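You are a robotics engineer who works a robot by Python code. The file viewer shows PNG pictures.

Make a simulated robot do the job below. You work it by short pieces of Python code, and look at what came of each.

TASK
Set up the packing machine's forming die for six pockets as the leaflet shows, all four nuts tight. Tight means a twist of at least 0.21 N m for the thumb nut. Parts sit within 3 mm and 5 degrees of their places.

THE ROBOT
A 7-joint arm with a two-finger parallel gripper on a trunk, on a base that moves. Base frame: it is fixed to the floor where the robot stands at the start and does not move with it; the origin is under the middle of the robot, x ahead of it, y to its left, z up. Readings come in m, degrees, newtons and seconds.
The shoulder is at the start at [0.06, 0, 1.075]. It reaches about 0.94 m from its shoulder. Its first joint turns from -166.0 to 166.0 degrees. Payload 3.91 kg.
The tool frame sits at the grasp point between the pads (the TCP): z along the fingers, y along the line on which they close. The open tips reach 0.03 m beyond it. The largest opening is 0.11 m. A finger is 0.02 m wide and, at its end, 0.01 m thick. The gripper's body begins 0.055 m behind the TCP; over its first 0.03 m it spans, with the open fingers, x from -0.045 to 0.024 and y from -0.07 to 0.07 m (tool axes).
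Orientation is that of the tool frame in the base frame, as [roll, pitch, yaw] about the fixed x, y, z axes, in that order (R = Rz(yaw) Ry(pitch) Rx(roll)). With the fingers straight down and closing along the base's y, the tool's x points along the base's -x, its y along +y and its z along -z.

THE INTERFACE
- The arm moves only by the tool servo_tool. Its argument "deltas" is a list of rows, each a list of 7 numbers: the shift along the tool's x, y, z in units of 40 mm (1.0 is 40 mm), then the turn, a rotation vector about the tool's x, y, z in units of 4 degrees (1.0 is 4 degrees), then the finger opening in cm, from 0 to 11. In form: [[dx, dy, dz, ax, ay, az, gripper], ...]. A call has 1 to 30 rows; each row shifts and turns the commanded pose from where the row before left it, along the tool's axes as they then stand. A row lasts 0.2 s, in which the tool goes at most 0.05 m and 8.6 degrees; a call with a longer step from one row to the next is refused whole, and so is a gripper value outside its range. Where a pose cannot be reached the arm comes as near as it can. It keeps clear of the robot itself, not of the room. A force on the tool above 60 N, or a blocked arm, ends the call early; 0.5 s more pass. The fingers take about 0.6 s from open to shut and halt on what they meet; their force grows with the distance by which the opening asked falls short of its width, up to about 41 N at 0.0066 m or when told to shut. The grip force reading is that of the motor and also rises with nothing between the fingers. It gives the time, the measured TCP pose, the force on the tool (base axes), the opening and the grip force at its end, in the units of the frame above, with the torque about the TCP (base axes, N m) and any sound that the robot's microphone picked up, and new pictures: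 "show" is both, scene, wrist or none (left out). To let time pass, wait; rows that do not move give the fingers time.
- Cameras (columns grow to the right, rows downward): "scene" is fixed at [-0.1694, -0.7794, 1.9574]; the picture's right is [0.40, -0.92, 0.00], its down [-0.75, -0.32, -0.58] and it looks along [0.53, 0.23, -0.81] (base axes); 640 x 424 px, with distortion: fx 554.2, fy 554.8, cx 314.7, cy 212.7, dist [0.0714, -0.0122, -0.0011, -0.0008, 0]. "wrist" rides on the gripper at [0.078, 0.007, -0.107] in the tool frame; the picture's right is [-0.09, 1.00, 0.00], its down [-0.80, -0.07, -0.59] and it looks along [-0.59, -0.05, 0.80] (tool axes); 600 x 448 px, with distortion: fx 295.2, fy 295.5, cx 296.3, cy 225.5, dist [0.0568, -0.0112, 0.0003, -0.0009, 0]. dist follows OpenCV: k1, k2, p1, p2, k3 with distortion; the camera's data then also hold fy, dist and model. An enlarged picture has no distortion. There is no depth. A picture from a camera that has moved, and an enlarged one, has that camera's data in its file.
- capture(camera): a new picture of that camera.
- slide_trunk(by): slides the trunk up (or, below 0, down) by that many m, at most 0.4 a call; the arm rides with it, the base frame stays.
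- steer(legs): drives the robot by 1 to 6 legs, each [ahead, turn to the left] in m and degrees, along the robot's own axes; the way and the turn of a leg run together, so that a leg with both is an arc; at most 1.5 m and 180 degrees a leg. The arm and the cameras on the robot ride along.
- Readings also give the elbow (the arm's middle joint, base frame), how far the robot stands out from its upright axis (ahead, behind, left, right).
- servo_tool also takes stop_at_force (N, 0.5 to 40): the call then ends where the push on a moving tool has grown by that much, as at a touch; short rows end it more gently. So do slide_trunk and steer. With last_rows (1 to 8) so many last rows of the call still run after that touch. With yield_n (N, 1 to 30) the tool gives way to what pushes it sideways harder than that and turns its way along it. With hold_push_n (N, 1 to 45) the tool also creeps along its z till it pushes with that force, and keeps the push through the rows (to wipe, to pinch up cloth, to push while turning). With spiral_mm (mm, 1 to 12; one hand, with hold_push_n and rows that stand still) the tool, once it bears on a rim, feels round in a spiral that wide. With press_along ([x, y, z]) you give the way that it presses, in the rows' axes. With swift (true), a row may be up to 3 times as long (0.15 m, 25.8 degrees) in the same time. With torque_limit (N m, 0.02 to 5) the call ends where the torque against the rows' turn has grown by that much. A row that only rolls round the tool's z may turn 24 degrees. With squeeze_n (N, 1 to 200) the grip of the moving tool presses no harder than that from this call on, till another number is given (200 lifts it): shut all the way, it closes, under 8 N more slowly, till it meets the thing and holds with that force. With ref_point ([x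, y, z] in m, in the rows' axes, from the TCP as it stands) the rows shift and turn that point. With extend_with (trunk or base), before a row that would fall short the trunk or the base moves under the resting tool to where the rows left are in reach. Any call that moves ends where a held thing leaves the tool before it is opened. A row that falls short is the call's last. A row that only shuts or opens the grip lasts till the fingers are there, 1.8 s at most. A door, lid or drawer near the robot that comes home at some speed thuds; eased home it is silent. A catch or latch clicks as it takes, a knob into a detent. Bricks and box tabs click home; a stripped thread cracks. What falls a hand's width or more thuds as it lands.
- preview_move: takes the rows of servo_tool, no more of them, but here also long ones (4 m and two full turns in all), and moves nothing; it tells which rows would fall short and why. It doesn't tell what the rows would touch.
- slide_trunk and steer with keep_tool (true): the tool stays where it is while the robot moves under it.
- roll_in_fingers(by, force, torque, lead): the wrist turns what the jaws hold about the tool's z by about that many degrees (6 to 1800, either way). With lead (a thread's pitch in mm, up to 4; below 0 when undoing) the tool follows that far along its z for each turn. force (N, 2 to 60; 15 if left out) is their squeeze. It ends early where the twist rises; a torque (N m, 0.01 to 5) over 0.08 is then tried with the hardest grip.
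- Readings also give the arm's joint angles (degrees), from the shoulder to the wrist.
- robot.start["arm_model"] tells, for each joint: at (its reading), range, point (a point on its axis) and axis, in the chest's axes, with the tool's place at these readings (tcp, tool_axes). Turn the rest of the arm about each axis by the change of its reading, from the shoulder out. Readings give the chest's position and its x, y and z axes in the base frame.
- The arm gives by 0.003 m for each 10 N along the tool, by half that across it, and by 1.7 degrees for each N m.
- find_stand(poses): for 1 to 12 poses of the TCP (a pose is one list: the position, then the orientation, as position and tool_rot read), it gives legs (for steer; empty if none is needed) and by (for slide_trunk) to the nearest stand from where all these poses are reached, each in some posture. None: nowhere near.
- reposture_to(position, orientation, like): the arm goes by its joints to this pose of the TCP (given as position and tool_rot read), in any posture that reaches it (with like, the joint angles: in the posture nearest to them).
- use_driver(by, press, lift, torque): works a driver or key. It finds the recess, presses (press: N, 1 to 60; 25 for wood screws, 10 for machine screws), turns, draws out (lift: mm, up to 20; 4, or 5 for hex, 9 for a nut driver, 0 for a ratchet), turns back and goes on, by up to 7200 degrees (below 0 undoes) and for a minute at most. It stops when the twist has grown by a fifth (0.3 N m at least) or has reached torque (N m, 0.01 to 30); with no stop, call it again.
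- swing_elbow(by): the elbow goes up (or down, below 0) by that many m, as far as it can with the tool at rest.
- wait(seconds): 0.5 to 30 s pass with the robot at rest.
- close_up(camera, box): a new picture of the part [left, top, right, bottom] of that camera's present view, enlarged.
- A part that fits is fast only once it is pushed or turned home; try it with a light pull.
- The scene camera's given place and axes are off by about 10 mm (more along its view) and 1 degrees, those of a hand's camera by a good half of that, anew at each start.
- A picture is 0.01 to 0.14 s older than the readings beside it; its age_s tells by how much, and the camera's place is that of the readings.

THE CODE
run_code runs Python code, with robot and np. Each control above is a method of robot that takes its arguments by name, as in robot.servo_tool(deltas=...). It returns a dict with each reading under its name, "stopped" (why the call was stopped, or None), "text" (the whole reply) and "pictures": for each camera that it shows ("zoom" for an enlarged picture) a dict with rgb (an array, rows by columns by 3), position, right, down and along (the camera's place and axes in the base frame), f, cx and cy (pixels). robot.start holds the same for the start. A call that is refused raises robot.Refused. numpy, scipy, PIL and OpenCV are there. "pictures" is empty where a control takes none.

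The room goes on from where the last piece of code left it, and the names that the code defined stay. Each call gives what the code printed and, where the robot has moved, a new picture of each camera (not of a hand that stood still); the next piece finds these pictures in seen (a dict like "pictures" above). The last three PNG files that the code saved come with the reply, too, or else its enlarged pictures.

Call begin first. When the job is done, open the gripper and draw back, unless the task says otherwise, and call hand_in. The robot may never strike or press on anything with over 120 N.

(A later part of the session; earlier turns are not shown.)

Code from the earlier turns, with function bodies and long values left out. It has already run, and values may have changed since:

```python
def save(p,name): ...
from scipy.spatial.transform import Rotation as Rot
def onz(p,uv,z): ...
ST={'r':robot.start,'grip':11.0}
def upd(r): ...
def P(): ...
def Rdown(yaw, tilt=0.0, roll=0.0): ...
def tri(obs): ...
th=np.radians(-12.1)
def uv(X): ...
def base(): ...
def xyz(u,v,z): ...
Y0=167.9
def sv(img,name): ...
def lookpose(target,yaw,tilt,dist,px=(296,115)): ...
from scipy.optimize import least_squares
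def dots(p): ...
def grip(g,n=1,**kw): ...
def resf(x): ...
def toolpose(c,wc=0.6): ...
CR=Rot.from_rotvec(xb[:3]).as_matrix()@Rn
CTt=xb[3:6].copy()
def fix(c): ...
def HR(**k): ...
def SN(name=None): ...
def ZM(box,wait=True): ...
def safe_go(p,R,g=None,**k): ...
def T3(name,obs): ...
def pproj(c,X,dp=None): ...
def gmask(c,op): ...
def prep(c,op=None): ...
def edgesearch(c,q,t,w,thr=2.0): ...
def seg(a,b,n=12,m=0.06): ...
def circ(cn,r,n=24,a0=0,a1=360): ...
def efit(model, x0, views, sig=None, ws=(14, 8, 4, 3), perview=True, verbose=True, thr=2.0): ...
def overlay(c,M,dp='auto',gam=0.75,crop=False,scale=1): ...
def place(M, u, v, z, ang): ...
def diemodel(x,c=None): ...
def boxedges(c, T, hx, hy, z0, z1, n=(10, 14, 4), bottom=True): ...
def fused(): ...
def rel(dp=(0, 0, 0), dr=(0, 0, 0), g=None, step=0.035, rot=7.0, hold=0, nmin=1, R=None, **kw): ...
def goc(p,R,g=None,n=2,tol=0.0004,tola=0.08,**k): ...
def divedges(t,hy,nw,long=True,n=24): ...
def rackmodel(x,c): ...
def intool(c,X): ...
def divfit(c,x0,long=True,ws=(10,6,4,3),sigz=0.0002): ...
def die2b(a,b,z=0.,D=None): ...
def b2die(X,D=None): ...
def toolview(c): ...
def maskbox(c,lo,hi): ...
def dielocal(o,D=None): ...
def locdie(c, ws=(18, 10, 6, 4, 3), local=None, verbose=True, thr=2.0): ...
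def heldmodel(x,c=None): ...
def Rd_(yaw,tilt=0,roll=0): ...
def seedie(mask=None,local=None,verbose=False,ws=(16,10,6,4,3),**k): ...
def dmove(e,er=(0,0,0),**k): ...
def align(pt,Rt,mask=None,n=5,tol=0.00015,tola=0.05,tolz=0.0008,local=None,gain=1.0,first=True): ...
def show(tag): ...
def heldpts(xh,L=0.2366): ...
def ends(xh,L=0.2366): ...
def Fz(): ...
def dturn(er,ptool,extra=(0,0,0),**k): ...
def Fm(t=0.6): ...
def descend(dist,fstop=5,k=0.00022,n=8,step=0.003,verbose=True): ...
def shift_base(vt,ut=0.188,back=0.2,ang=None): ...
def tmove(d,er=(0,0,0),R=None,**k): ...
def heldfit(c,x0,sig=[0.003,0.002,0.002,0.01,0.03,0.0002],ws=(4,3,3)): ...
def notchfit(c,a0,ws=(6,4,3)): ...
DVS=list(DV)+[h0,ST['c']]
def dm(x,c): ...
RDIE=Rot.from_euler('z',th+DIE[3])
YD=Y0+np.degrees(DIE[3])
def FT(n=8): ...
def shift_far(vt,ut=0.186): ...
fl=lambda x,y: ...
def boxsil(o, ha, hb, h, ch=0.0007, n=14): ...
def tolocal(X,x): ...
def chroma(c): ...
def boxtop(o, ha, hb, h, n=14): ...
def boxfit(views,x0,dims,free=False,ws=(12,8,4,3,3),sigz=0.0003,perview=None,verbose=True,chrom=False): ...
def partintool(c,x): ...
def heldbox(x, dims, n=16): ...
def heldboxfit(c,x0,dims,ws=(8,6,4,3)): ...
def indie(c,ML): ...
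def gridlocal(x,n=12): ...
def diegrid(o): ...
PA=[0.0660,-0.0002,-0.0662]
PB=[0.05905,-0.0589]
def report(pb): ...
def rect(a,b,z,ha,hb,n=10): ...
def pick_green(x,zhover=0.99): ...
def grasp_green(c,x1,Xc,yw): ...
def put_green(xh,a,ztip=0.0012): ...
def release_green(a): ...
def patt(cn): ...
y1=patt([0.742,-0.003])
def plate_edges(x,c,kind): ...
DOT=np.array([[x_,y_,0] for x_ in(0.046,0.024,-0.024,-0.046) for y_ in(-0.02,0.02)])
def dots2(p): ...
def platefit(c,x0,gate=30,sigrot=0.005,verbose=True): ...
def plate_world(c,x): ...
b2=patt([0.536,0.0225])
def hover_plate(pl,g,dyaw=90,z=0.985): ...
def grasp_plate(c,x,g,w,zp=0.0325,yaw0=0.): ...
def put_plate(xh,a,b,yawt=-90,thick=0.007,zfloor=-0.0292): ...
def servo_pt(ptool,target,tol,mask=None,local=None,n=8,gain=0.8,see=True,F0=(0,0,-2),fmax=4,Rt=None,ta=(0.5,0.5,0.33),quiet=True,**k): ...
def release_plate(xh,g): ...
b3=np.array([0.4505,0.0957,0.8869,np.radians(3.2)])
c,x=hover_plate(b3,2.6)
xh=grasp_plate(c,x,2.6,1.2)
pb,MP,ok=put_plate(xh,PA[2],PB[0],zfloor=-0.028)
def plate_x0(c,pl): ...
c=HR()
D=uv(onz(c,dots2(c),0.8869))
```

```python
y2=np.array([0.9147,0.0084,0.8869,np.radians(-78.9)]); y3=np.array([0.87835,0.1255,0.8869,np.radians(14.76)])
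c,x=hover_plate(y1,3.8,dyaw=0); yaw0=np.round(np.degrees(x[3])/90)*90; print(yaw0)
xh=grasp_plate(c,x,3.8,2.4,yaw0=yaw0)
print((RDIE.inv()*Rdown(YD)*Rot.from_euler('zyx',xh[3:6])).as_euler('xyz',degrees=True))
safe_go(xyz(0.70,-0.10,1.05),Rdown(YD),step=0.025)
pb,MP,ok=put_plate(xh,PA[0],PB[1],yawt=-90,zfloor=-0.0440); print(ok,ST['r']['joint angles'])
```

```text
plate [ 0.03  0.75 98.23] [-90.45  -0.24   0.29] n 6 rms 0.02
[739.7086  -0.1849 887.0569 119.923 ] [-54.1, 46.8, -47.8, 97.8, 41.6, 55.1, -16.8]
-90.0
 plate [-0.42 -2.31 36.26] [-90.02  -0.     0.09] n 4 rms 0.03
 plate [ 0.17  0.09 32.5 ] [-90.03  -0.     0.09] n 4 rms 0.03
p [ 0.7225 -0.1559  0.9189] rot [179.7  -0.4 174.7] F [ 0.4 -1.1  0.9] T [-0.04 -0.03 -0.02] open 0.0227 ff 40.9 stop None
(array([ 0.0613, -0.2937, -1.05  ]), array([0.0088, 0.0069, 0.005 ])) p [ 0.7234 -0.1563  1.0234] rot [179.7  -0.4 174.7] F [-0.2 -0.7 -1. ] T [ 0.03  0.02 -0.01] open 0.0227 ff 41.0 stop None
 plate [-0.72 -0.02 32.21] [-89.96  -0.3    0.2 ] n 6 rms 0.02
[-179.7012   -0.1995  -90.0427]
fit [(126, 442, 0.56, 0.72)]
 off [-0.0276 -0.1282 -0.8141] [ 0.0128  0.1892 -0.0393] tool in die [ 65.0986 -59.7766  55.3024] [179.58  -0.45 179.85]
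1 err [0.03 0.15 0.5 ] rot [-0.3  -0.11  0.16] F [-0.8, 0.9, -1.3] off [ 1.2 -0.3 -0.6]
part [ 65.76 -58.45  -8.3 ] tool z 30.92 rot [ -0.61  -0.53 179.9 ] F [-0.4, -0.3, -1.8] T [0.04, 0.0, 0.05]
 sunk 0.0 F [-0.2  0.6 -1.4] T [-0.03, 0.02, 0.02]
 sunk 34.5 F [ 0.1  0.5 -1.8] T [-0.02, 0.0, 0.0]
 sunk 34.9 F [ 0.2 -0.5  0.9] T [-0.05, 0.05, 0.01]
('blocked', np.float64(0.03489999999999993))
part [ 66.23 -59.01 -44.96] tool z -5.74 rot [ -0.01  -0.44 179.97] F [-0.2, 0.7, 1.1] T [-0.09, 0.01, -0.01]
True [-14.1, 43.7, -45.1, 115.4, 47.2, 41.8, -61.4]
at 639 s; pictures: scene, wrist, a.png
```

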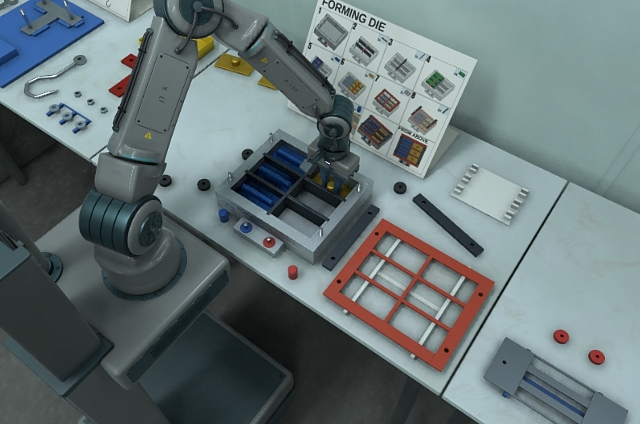

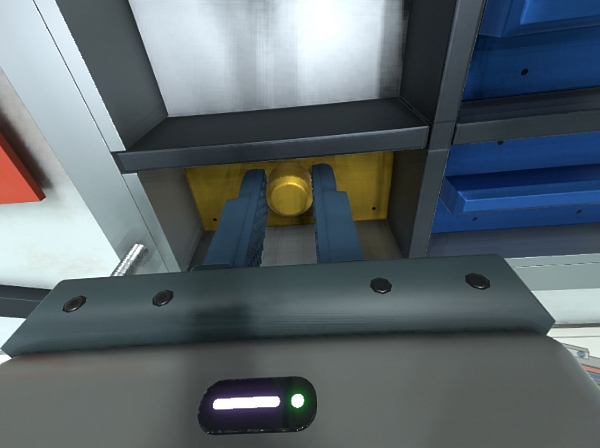

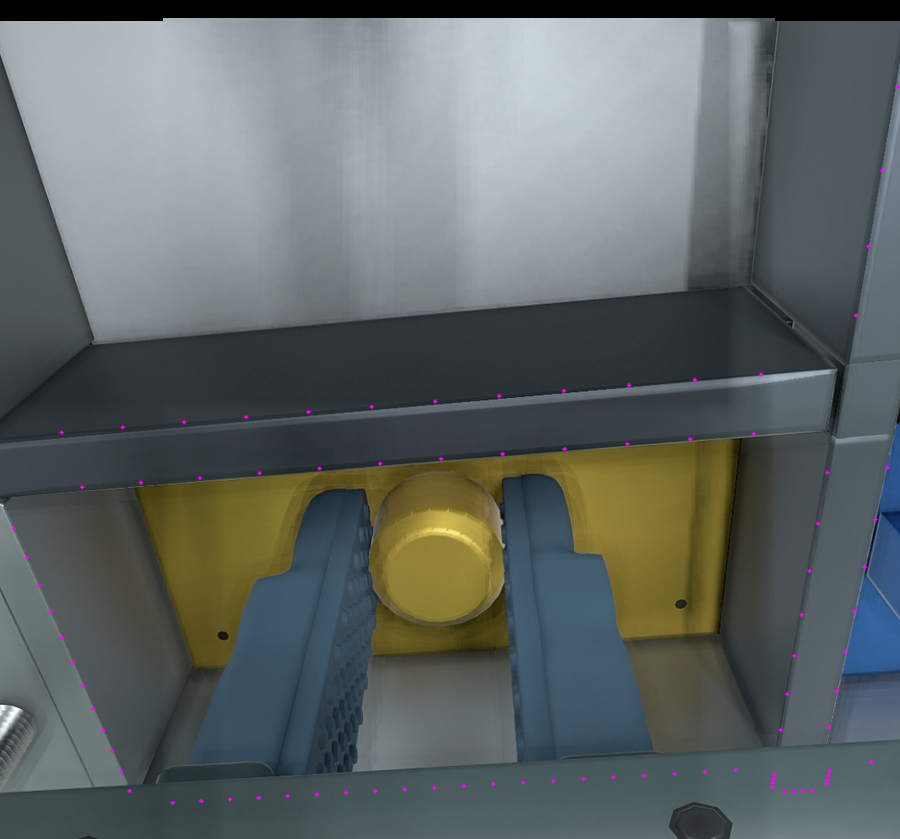

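```python
def release_yellow(xh,a):
    r=grip(3.4,3); r=rel([0,0,0.012],step=0.004); r=rel([0,0,0.06],step=0.015); r=rel(RDIE.apply([0.03,0,0.02]))
    seedie(None,diegrid); Rl=ST['Rd'].inv()*Rd_(-90)
    x0=np.r_[ST['Rd'].inv().apply(np.array([a,PB[1],-0.0375])-ST['pd']),Rl.as_euler('zyx')]
    x=platefit(ST['c0'],x0,sigrot=0.03,gate=15); q=ST['pd']+ST['Rd'].apply(x[:3]); e=(ST['Rd']*Rot.from_euler('zyx',x[3:])).as_euler('xyz',degrees=True); e[0]=e[0]%360-180
    print('PLACED top',np.round(q*1000,2),np.round(e,2))
release_yellow(xh,PA[0])
safe_go(xyz(0.72,0.05,1.05),Rdown(Y0+10),g=3.8)
c,x=hover_plate(y3,3.8,dyaw=0); yaw0=np.round(np.degrees(x[3])/90)*90; print(yaw0)
xh=grasp_plate(c,x,3.8,2.4,yaw0=yaw0)
safe_go(xyz(0.70,0.03,1.05),Rdown(YD),step=0.025)
pb,MP,ok=put_plate(xh,PA[1],PB[1],yawt=-90,zfloor=-0.0440); print(ok,ST['r']['joint angles'])
```

```text
plate [ 28.18  -0.33 124.43] [-89.95  -0.55   0.24] n 7 rms 0.04
PLACED top [ 66.13 -58.38 -37.04] [  0.03  -0.05 -90.24]
 plate [  0.08  -1.73 101.38] [-90.24  -0.01   0.15] n 8 rms 0.02
[879.1353 125.6944 886.6843 256.6875] [-39.4, 70.7, -42.4, 38.2, 40.4, 80.1, -0.4]
-90.0
 plate [-0.38 -0.49 34.75] [-90.26   0.     0.08] n 4 rms 0.03
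 plate [-0.12  0.5  33.01] [-90.27  -0.     0.07] n 4 rms 0.03
p [ 0.8841 -0.0607  0.9199] rot [ 179.9   -0.1 -177.7] F [-1.2 -0.2  0.8] T [ 0.03  0.   -0.02] open 0.0227 ff 41.1 stop None
(array([-0.5712,  0.2894, -2.45  ]), array([0.0098, 0.002 , 0.    ])) p [ 0.8869 -0.0612  1.0241] rot [ 179.9   -0.1 -177.7] F [-0.3 -0.4 -2. ] T [0.01 0.   0.02] open 0.0227 ff 41.1 stop None
 plate [-0.05 -0.01 32.75] [-90.24   0.01   0.15] n 6 rms 0.02
fit [(149, 442, 0.39, 0.85)]
 off [ 1.624   0.3574 -0.47  ] [-0.261   0.1349  0.0209] tool in die [ -2.0192 -59.3023  54.1556] [179.55  -0.08 179.94]
9 err [ 0.25 -0.15  0.21] rot [-0.28 -0.03 -0.15] F [0.2, 0.3, -1.7] off [1.7 0.7 0.4]
part [ -0.56 -58.69  -2.34] tool z 37.41 rot [ -0.18  -0.21 179.82] F [-1.1, -0.9, -1.1] T [-0.02, 0.03, 0.01]
1 err [ 0.02 -0.26  0.36] rot [ -0.4   -0.06 179.9 ] F [-0.1, -0.6, -0.7] off [2.4 1.1 1.3]
part [ -0.49 -58.58  -5.75] tool z 34.0 rot [ -0.14  -0.23 179.76] F [-1.7, -0.4, -1.2] T [0.01, 0.03, -0.05]
0 err [ 0.24 -0.3   1.26] rot [ -0.2   -0.46 179.72] F [-3.1, 1.3, -1.9] off [1.1 0.  0.9]
part [ -0.4  -58.67  -7.43] tool z 32.32 rot [ -0.11  -0.3  179.73] F [-2.7, 1.1, -0.8] T [-0.03, 0.08, -0.1]
 sunk 0.0 F [-3.9 -0.8 -1.3] T [-0.02, 0.11, -0.06]
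 sunk 37.8 F [-0.2  0.5 -1.5] T [-0.01, -0.01, 0.0]
 sunk 37.9 F [-0.2 -0.5  0.1] T [-0.01, -0.01, -0.05]
('blocked', np.float64(0.037900000000000045))
part [ -0.46 -59.43 -44.93] tool z -5.18 rot [ -0.12  -0.05 179.85] F [0.1, -1.3, 0.3] T [-0.04, -0.06, 0.01]
True [-11.0, 36.4, -42.4, 127.1, 46.5, 33.5, -67.2]
at 693 s; pictures: scene, wrist, a.png
```

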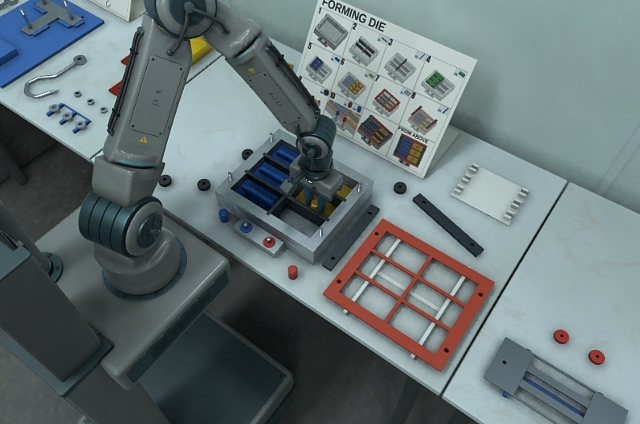

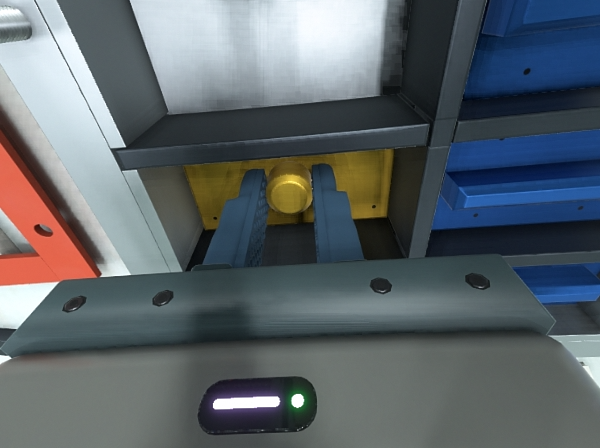

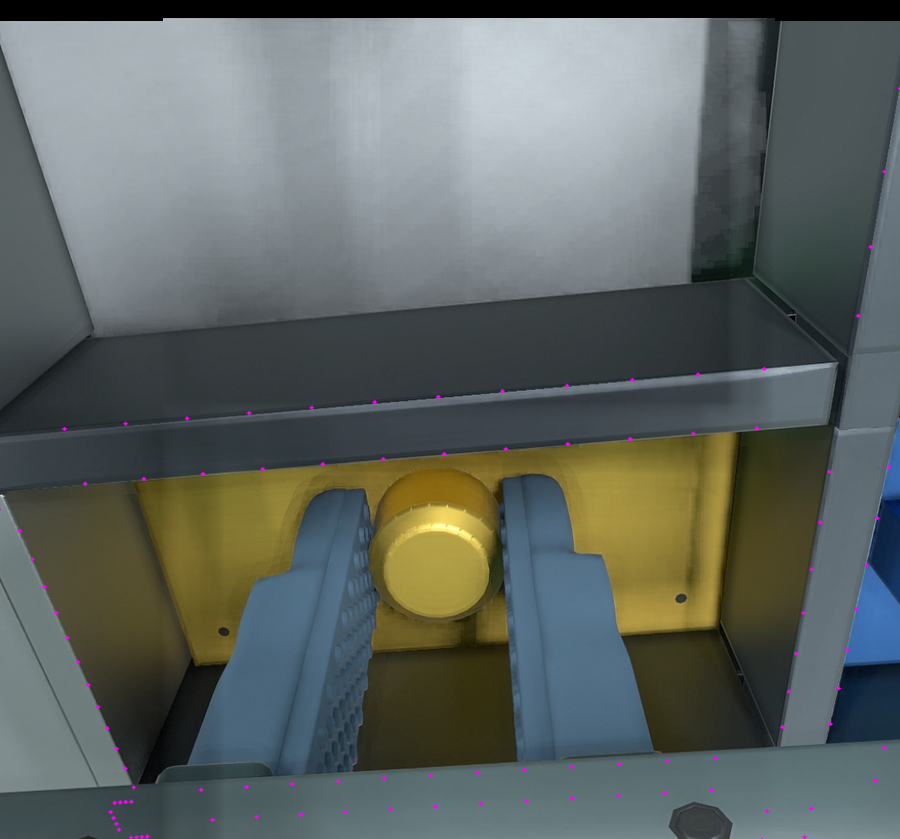

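```python
release_yellow(xh,PA[1])
safe_go(xyz(0.70,0.03,1.05),Rdown(Y0-50),g=3.8)
safe_go(xyz(0.85,0.02,1.02),Rdown(Y0-78.9))
c,x=hover_plate(y2,3.8,dyaw=0); yaw0=np.round(np.degrees(x[3])/90)*90; print(yaw0)
xh=grasp_plate(c,x,3.8,2.4,yaw0=yaw0)
safe_go(xyz(0.74,0.02,1.05),Rdown(Y0-70),step=0.025)
safe_go(xyz(0.62,-0.15,1.05),Rdown(YD),step=0.025)
pb,MP,ok=put_plate(xh,PA[2],PB[1],yawt=-90,zfloor=-0.0440); print(ok,ST['r']['joint angles'])
```

```text
plate [ 30.78  -0.94 124.66] [-90.23  -0.12   0.09] n 8 rms 0.04
PLACED top [ -0.13 -58.75 -36.92] [  0.34  -0.03 -90.03]
 plate [ 0.41 -2.35 97.27] [-89.61  -0.2    0.05] n 8 rms 0.02
[  913.4864     8.12     886.6368 -1378.2267] [-34.7, 72.9, -57.2, 44.0, 54.6, 81.5, 76.8]
-90.0
 plate [-0.03 -0.01 35.57] [-90.14  -0.     0.05] n 4 rms 0.02
 plate [ 0.1   0.35 32.44] [-90.14  -0.06   0.03] n 5 rms 0.04
p [ 0.8957 -0.1831  0.919 ] rot [179.9  -0.1  88.7] F [-0.6 -0.6  0. ] T [ 0.03 -0.05  0.03] open 0.0228 ff 41.0 stop None
(array([ 0.1813,  0.5997, -0.7   ]), array([ 0.0294,  0.0061, -0.04  ])) p [ 0.8954 -0.184   1.024 ] rot [179.9  -0.1  88.8] F [ 0.5  1.2 -0.7] T [ 0.06 -0.01 -0.04] open 0.0228 ff 40.5 stop None
 plate [-0.13 -0.01 31.96] [-90.11  -0.17   0.11] n 6 rms 0.04
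fit [(120, 442, 0.22, 0.88)]
 off [ 0.0878  0.697  -0.5239] [-0.042   0.0303 -0.0797] tool in die [-65.5388 -60.755   53.9309] [-179.98   -0.19  179.95]
5 err [-0.15 -0.29  0.19] rot [ 0.1  -0.03 -0.07] F [-0.3, -0.6, -1.4] off [-0.2 -0.6  0.5]
part [-66.29 -59.24  -9.66] tool z 29.3 rot [  0.03  -0.17 179.96] F [-0.7, 0.4, -2.0] T [0.01, 0.0, 0.0]
 sunk 0.0 F [ 0.4  0.8 -1.8] T [0.0, 0.0, 0.0]
 sunk 34.6 F [ 0.4  0.  -2.5] T [-0.03, -0.01, 0.0]
 sunk 35.0 F [-0.2 -0.1 -1. ] T [0.0, -0.01, -0.02]
('blocked', np.float64(0.03499999999999992))
part [-65.99 -59.9  -44.64] tool z -5.68 rot [  0.2   -0.21 179.86] F [-0.3, 0.1, -0.8] T [0.03, -0.01, -0.01]
True [-6.6, 30.5, -40.9, 137.9, 48.2, 26.3, -75.8]
at 738 s; pictures: scene, wrist, a.png
```

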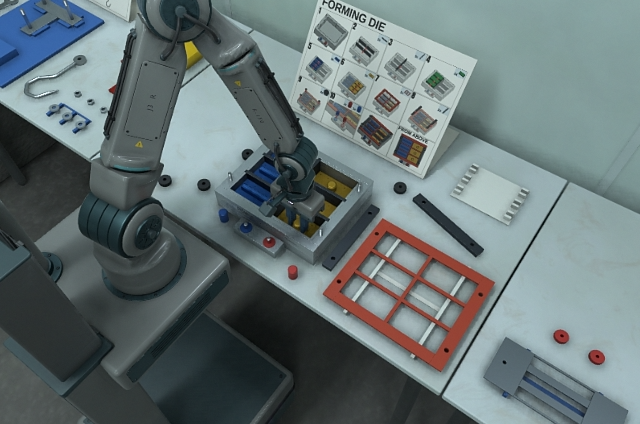

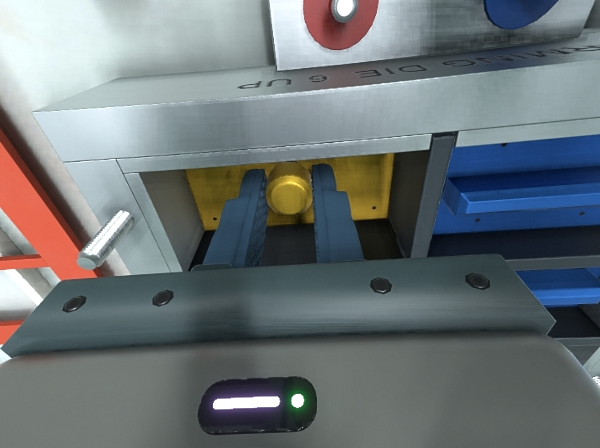

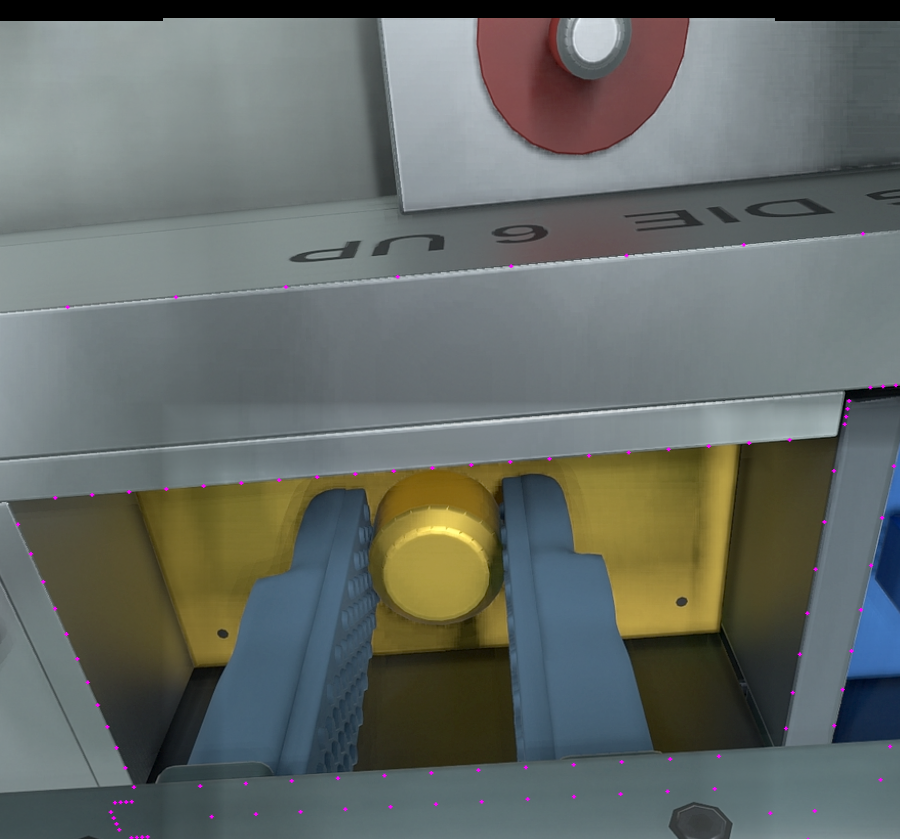

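```python
release_yellow(xh,PA[2])
SV=[]
for yaw,tilt,a,b,z in [(YD,15,0.01,0,0.16),(YD-90,10,0,0.04,0.15),(YD+90,10,0,-0.04,0.15)]:
    if yaw>YD+10: safe_go(die2b(0,0,0.15),Rdown(YD))
    safe_go(die2b(a,b,z),Rdown(yaw,tilt),g=11); seedie(None,diegrid,verbose=True); SV.append(ST['c'])
for n,c in zip('abc',SV): save(c,n+'.png')
```

```text
plate [ 30.35  -0.76 123.84] [-90.08  -0.11   0.  ] n 7 rms 0.04
PLACED top [-66.2  -59.36 -37.24] [ -0.05   0.04 -89.95]
fit [(342, 442, 0.37, 0.73)]
 off [ 0.3957 -0.3785 -0.524 ] [ 0.0212  0.1238 -0.0398] tool in die [  8.9829  -2.8912 161.4315] [ 179.74  -15.1  -179.86]
fit [(291, 442, 0.38, 0.75)]
 off [ 0.8546 -0.6392  0.1618] [-0.047   0.1521  0.1047] tool in die [ -1.6235  39.7355 150.8844] [179.88 -10.05  90.09]
fit [(289, 442, 0.57, 0.68)]
 off [ 0.8569 -0.2799  0.0457] [ 0.1099  0.2849 -0.0374] tool in die [ -1.4969 -39.114  148.6529] [-179.58   -9.99  -90.02]
at 755 s; pictures: scene, wrist, a.png, b.png, c.png
```

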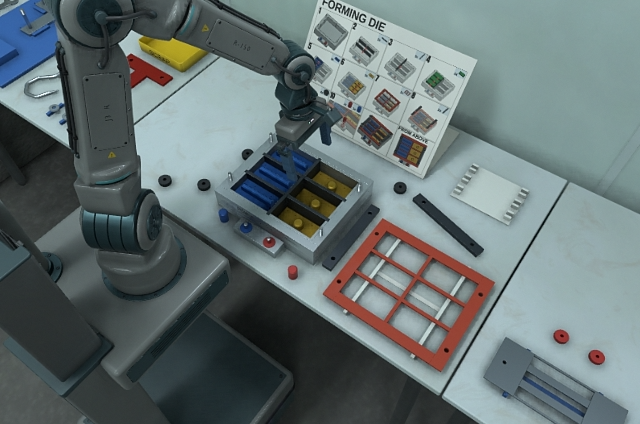

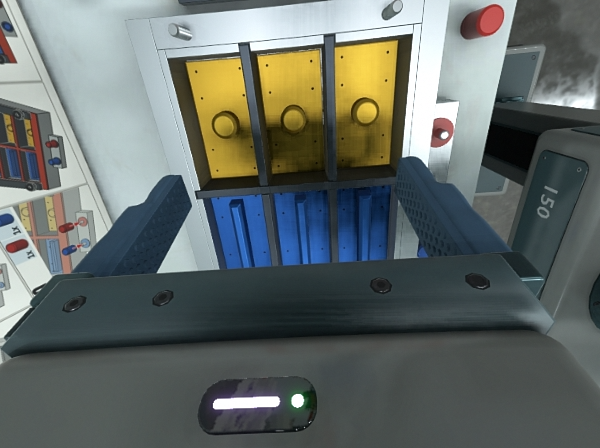

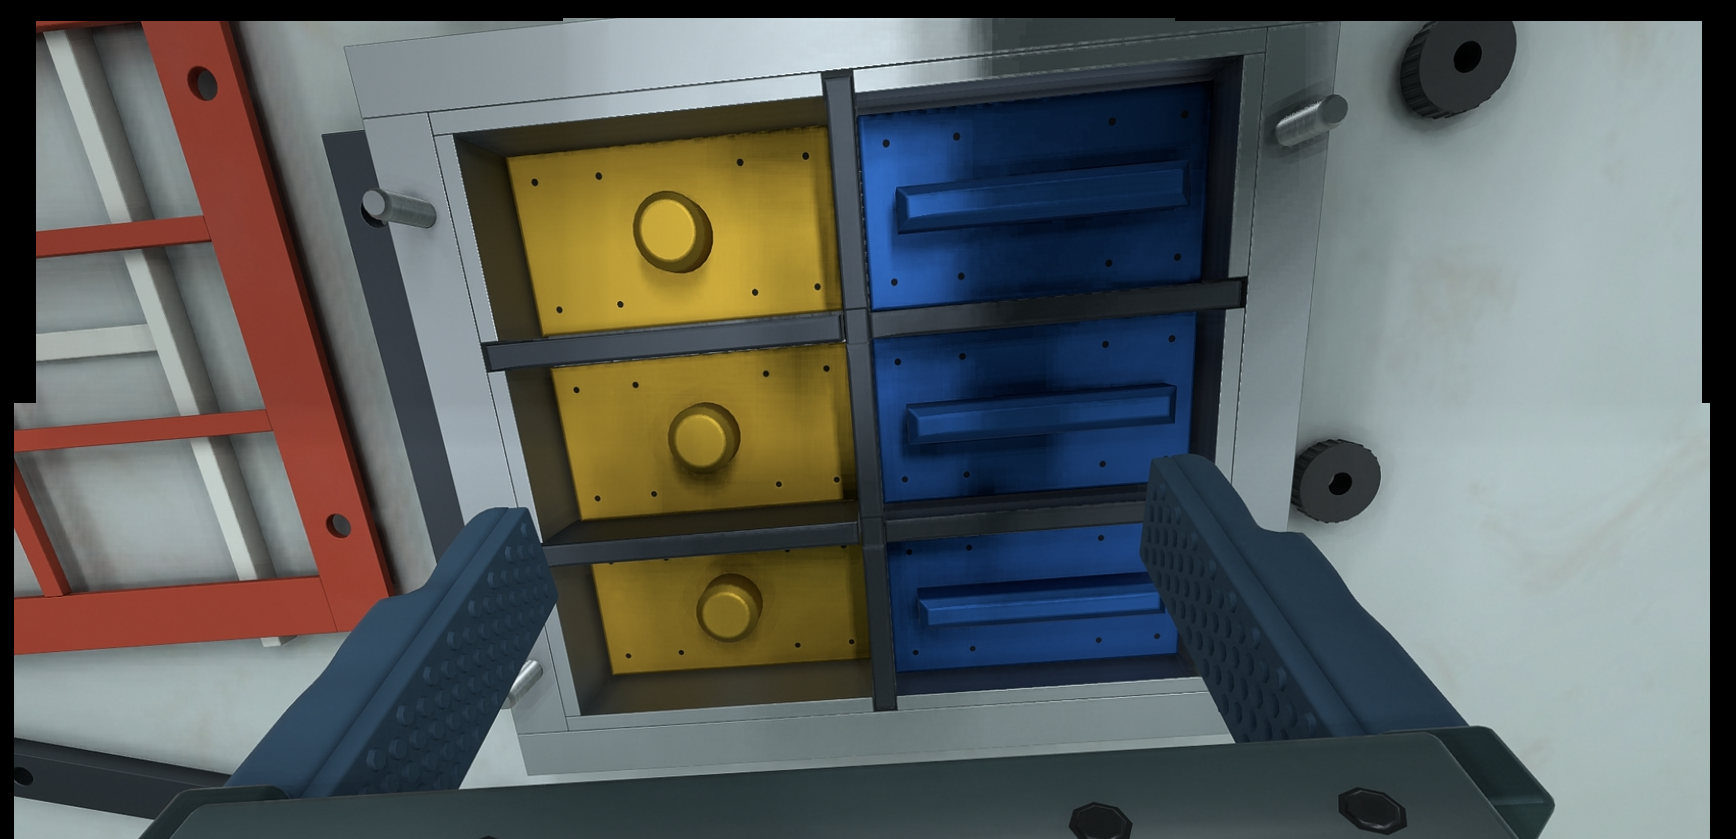

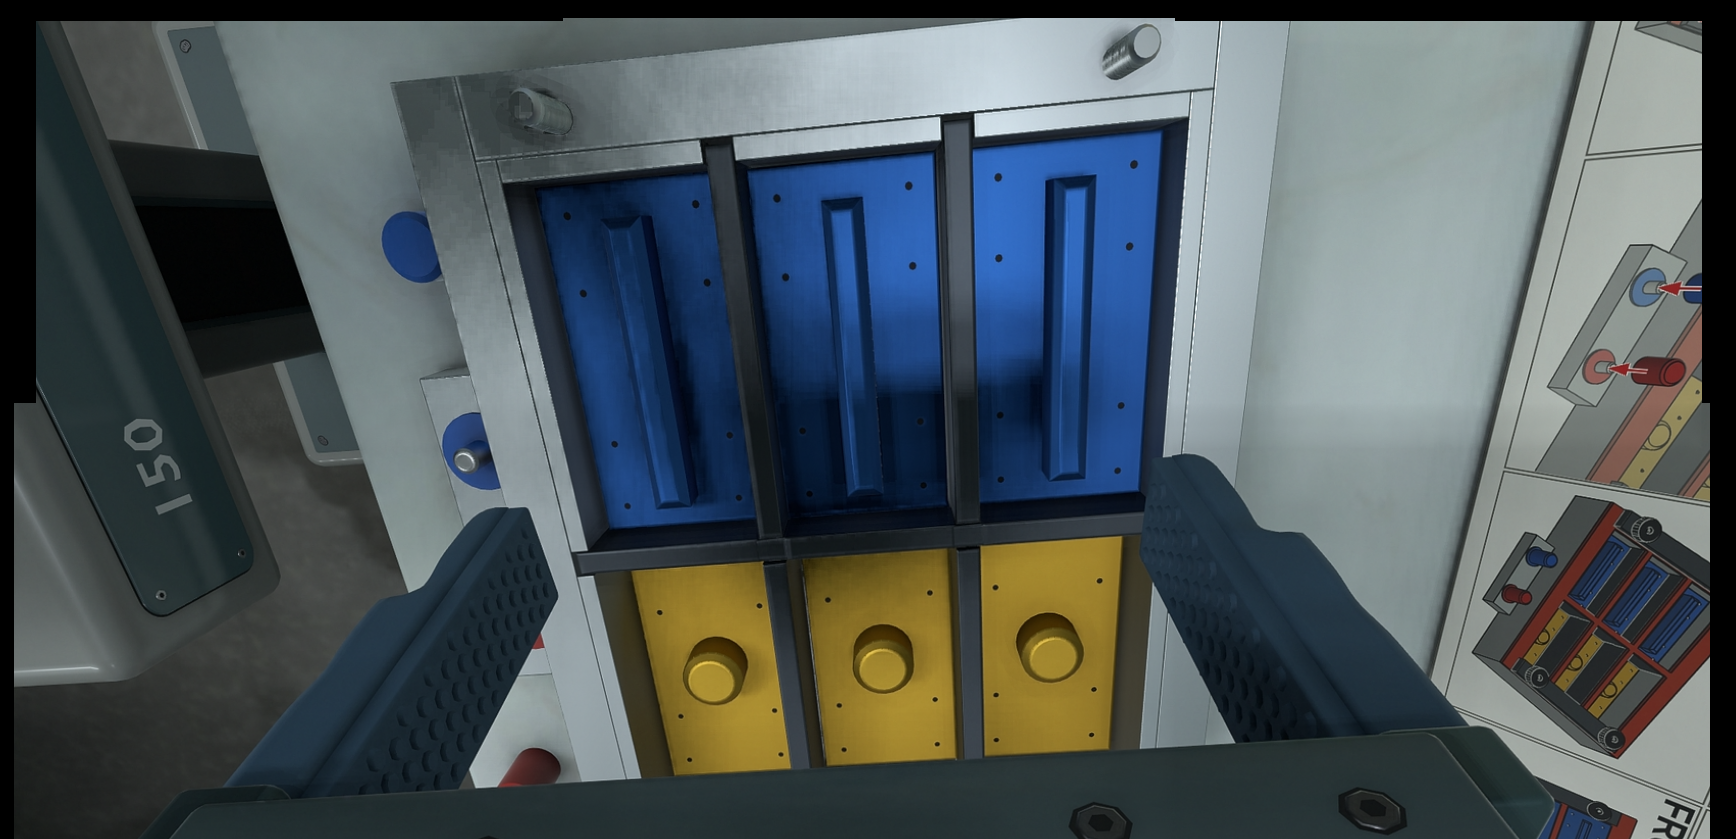

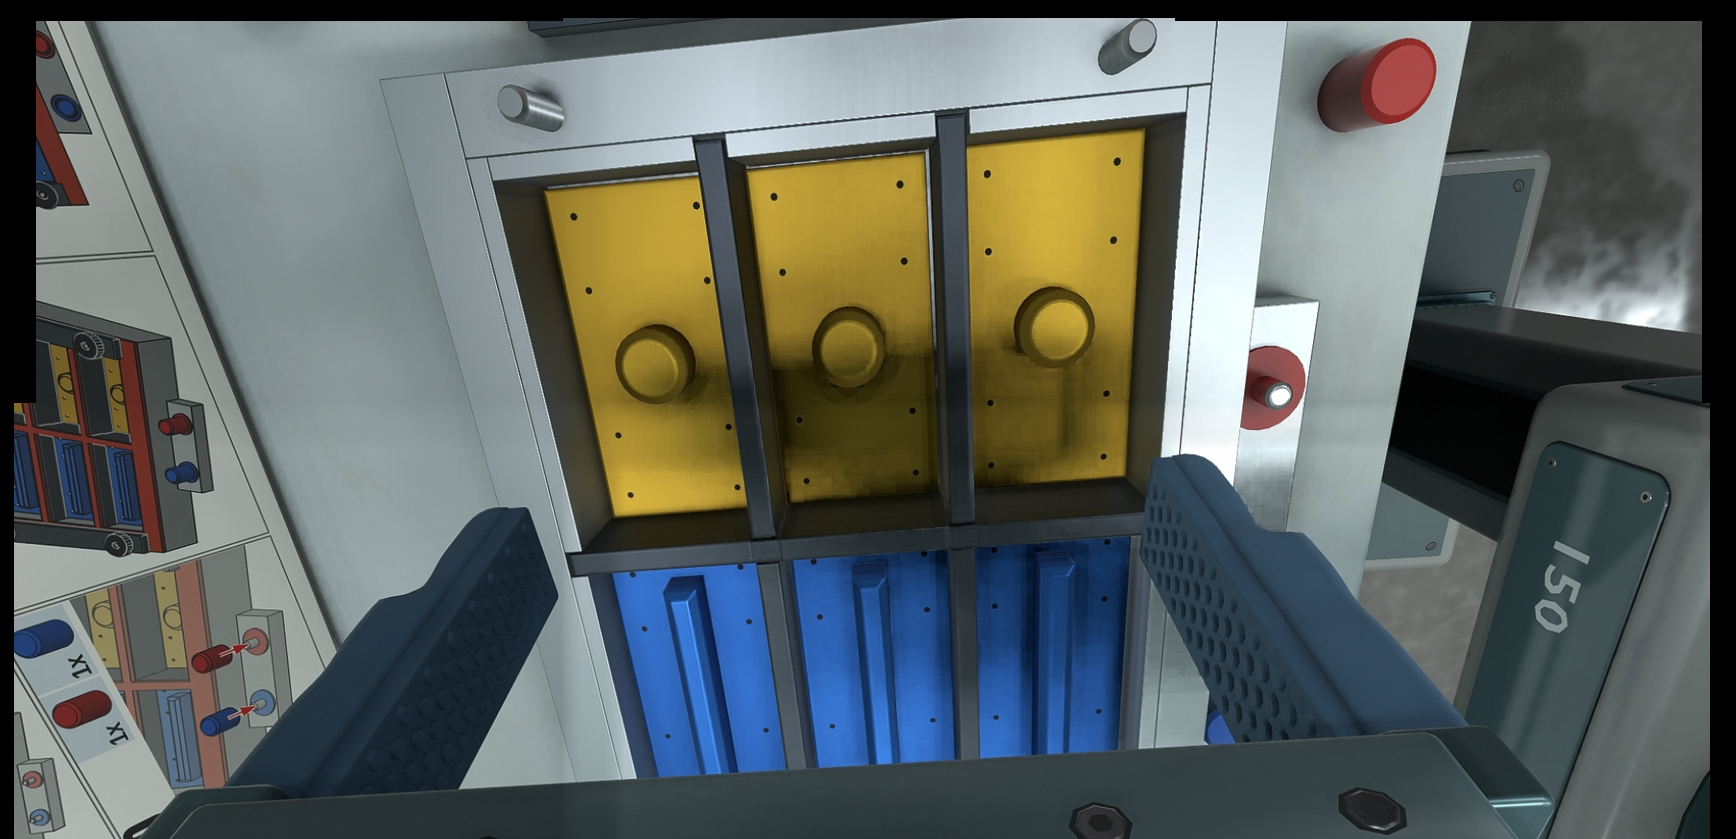

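```python
def dieview(c,pd,Rd):
    t=dict(c); t['position']=pd+Rd.apply(CTt); t['right'],t['down'],t['along']=CR@Rd.as_matrix().T; t.pop('dp',None); return t
DVW=[]
for c in SV:
    pd,Rd=locdie(c,local=dielocal,ws=(8,5,4,3)); DVW.append(dieview(c,pd,Rd)); DVW[-1]['D']=dots2(c); DVW[-1]['pose']=(pd,Rd)
PL0=np.array([[a,b,0] for b in PB for a in PA]); DL=DOT[:,[1,0,2]]
def dotmap(x):
    return np.vstack([Rot.from_euler('z',x[3*k+2]).apply(DL)+[x[3*k],x[3*k+1],x[18+k//3]] for k in range(6)])
x0=np.r_[PL0.ravel(),-0.0211,-0.0371]; x=np.r_[x0,np.zeros(18)]
for gate in(8,3):
    obs=[]
    for i,t in enumerate(DVW):
        dp=x[20+6*i:26+6*i]; d=np.linalg.norm(pproj(t,dotmap(x),dp)[:,None]-t['D'][None],axis=2); ok=d.min(1)<gate
        M=dielocal(t['position']); q=pproj(t,M[:,:3],dp); tt=pproj(t,M[:,:3]+1e-4*M[:,3:],dp)-q; tt/=np.linalg.norm(tt,axis=1)[:,None]
        obs.append((ok,t['D'][d.argmin(1)[ok]],M,edgesearch(t,q,tt,3)))
    def res(x):
        out=[]
        for i,t in enumerate(DVW):
            dp=x[20+6*i:26+6*i]; ok,D,M,(e,n,k)=obs[i]
            out.append((pproj(t,dotmap(x),dp)[ok]-D).ravel()/0.1); out.append(((pproj(t,M[:,:3],dp)-e)*n).sum(1)[k]/0.4)
        return np.concatenate(out)
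    s=least_squares(res,x,x_scale=0.001,loss='cauchy',f_scale=2); x=s.x
print(np.round(x[:18].reshape(6,3)*1000,2),x[18:20]*1000,np.round(x[20:].reshape(3,6)*1000,2),[o[0].sum() for o in obs],np.median(abs(s.fun)))
DMAP=dotmap(x)
for i,t in enumerate(DVW):
    dp=x[20+6*i:26+6*i]; M=np.array([t['right'],t['down'],t['along']])@Rot.from_rotvec(dp[:3]).as_matrix().T; t['right'],t['down'],t['along']=M; t['position']=t['position']+dp[3:]
A,B,C=DVW
for n,o in dict(NR=[(A,(374,204)),(C,(1142,37))],NL=[(A,(1335,108)),(B,(523,104))]).items(): X,e=tri(o); print(n,X*1000,e)
def studm(x,c):
    return np.vstack([circ((sa*x[0]+x[4],sb*x[1]+x[5],x[2]),x[3],16) for sa in(-1,1) for sb in(-1,1)])
```

```text
fit [(207, 304, 0.14, 0.99)]
 off [ 0.1063 -0.4047 -0.5073] [ 0.0146  0.0511 -0.0336] tool in die [  9.2732  -2.8663 161.4156] [ 179.75  -15.17 -179.87]
fit [(167, 304, 0.16, 0.99)]
 off [ 0.3124 -0.9131  0.0238] [ 0.0309 -0.0136  0.0448] tool in die [ -1.0807  40.0049 151.0231] [-179.98   -9.94   90.13]
fit [(165, 304, 0.14, 0.98)]
 off [-0.0377 -0.0873 -0.1818] [-0.0342  0.0496  0.015 ] tool in die [ -0.6035 -39.311  148.8852] [-179.85   -9.9   -90.02]
[[ 66.58  58.69   1.83]
 [ -0.14  58.6    1.02]
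 [-65.06  59.05   0.13]
 [ 66.3  -58.39  -3.84]
 [  1.01 -58.74   2.05]
 [-66.22 -59.37   0.53]] [-21.0881 -37.0573] [[-0.21 -0.23  0.18 -0.11  0.07 -0.07]
 [ 1.29 -0.15  0.3  -0.01 -0.25  0.1 ]
 [-0.83 -0.52  0.54 -0.16  0.13  0.08]] [np.int64(39), np.int64(38), np.int64(35)] 0.5865390870332958
NR [ -74.4773 -127.4957   28.7038] [0.3, 0.3]
NL [-75.211  128.4687  25.9404] [0.3, 0.3]
at 755 s; pictures: none, as the robot has not moved
```

```python
old=[]
for c in DVS[:4]+DVS[4:]:
    ST['off']=np.zeros(3); pd,Rd=locdie(c,local=dielocal,verbose=False); old.append(dieview(c,pd,Rd))
def studm(x,c):
    L=[]
    for sa in(-1,1):
        for sb in(-1,1):
            cn=np.array([sa*x[0],sb*x[1],x[2]]); L.append(circ(cn,x[3],16))
            d=c['position'][:2]-cn[:2]; d/=np.linalg.norm(d); n=np.array([-d[1],d[0],0])
            for s in(-1,1): L.append(seg(cn+s*0.004*n-[0,0,0.003],cn+s*0.004*n-[0,0,0.024],4))
    return np.vstack(L)
for z0 in(0.027,0.029):
    xs=efit(studm,[0.075,0.128,z0,0.003],DVW+old,sig=[0.001,0.001,0.003,0.0005],ws=(4,3,2),perview=False,verbose=False); print(xs*1000)
ims=[]
for t in (DVW[0],DVW[1],DVW[2],old[3],old[0]):
    for cn in ([-0.075,-0.128,0.02],[-0.075,0.128,0.02],[0.075,-0.128,0.02],[0.075,0.128,0.02]):
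        q=pproj(t,cn)[0].astype(int)
        if 70<q[0]<1660 and 40<q[1]<760 and t['mask'][q[1],q[0]]:
            im=overlay(t,studm(xs,t),dp=None,scale=3); y0=max(0,3*q[1]-150); ims.append(im[y0:y0+300,3*q[0]-170:3*q[0]+170])
ims=ims[:12]; ims+= [ims[0]*0]*(-len(ims)%4)
sv(np.vstack([np.hstack(ims[i:i+4]) for i in range(0,len(ims),4)]),'a.png')
print(tri([(old[1],(485,286)),(old[2],(1199,432)),(B,(465,460))]),tri([(old[1],(527,469)),(old[2],(1211,241)),(C,(1280,396))]))
```

```text
[ 74.748  127.7222  28.3458   2.9246]
[ 74.7495 127.7239  28.3424   2.9242]
(array([-0.1391,  0.0331, -0.0228]), [0.1, 0.0, 0.0]) (array([-0.139 , -0.0329, -0.0221]), [0.4, 0.2, 0.2])
at 755 s; pictures: a.png
```

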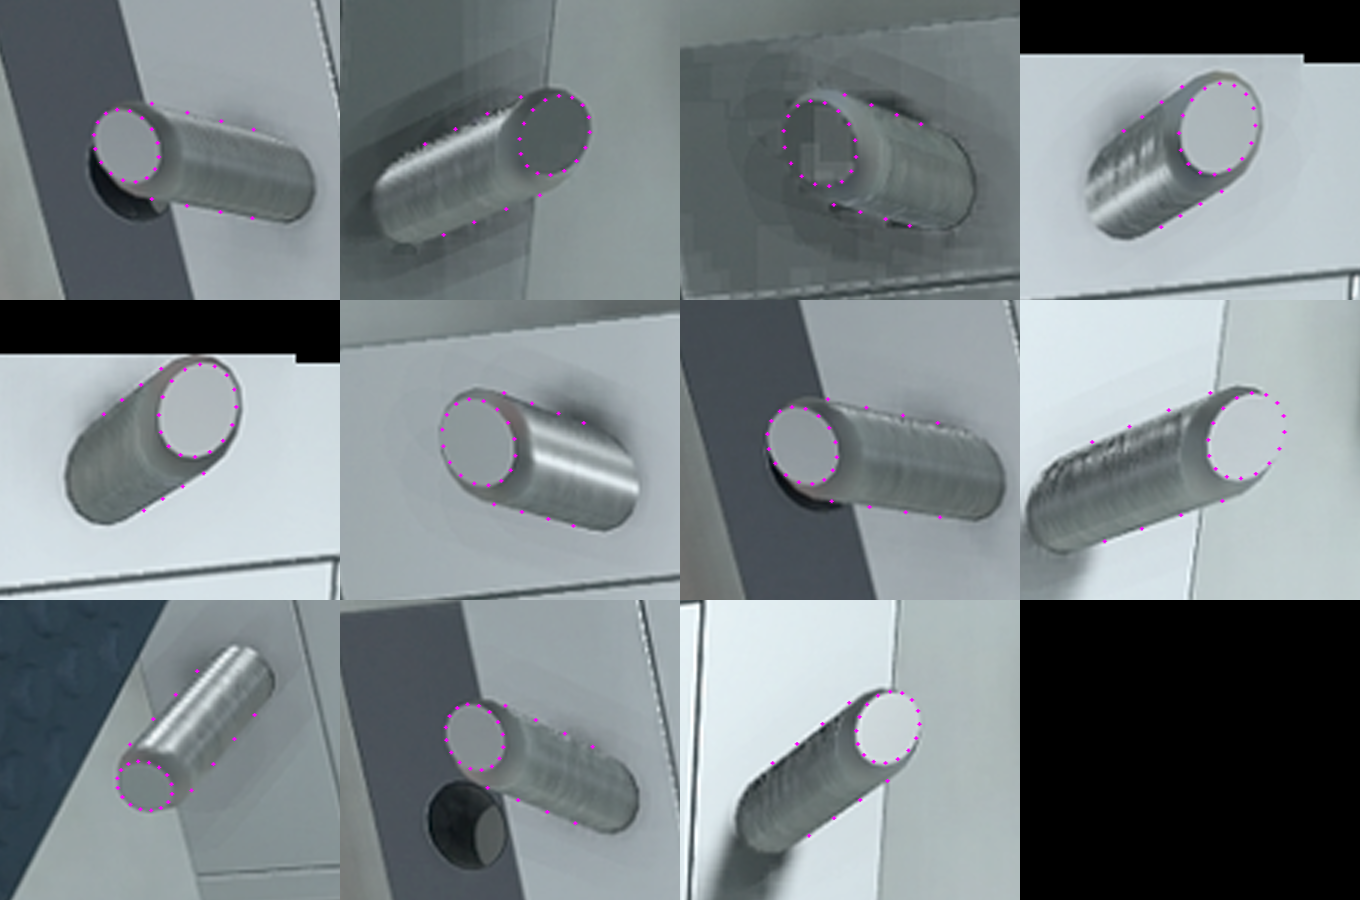

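```python
STUD=np.array([0.0749,0.1279,0.0283])
safe_go(xyz(0.55,-0.22,1.14),Rdown(YD))
shift_far(-0.40,ut=0.12)
FV=[]
tg=xyz(0.52,-0.67,0.90)
for yaw,tilt,dist in [(Y0,15,0.36),(Y0+90,15,0.36),(Y0-70,12,0.36)]:
    p,R=lookpose(tg,yaw,tilt,dist,(296,130)); print(uv(p))
    if yaw<Y0: safe_go(P(),Rdown(Y0))
    r=safe_go(p,R); FV.append(HR()); print(ST['r']['joint angles'])
for n,c in zip('abc',FV): save(c,n+'.png')
```

```text
(np.float64(0.011057511514843278), np.float64(-0.39649088443380276), -86.5)
(np.float64(0.12096257461615269), np.float64(-0.39727005366907747), 0.1999999999999993) None
[[ 0.546  -0.6664  1.1356]]
[-6.8, 31.1, -55.3, 96.8, 15.0, 76.1, -51.5]
[[ 0.5164 -0.644   1.1356]]
[-9.5, 8.7, -43.0, 118.2, -9.4, 47.6, -116.9]
[[ 0.528  -0.6816  1.1367]]
[-5.0, 34.0, -66.1, 99.3, 33.2, 80.7, -0.2]
at 785 s; pictures: scene, wrist, a.png, b.png, c.png
```

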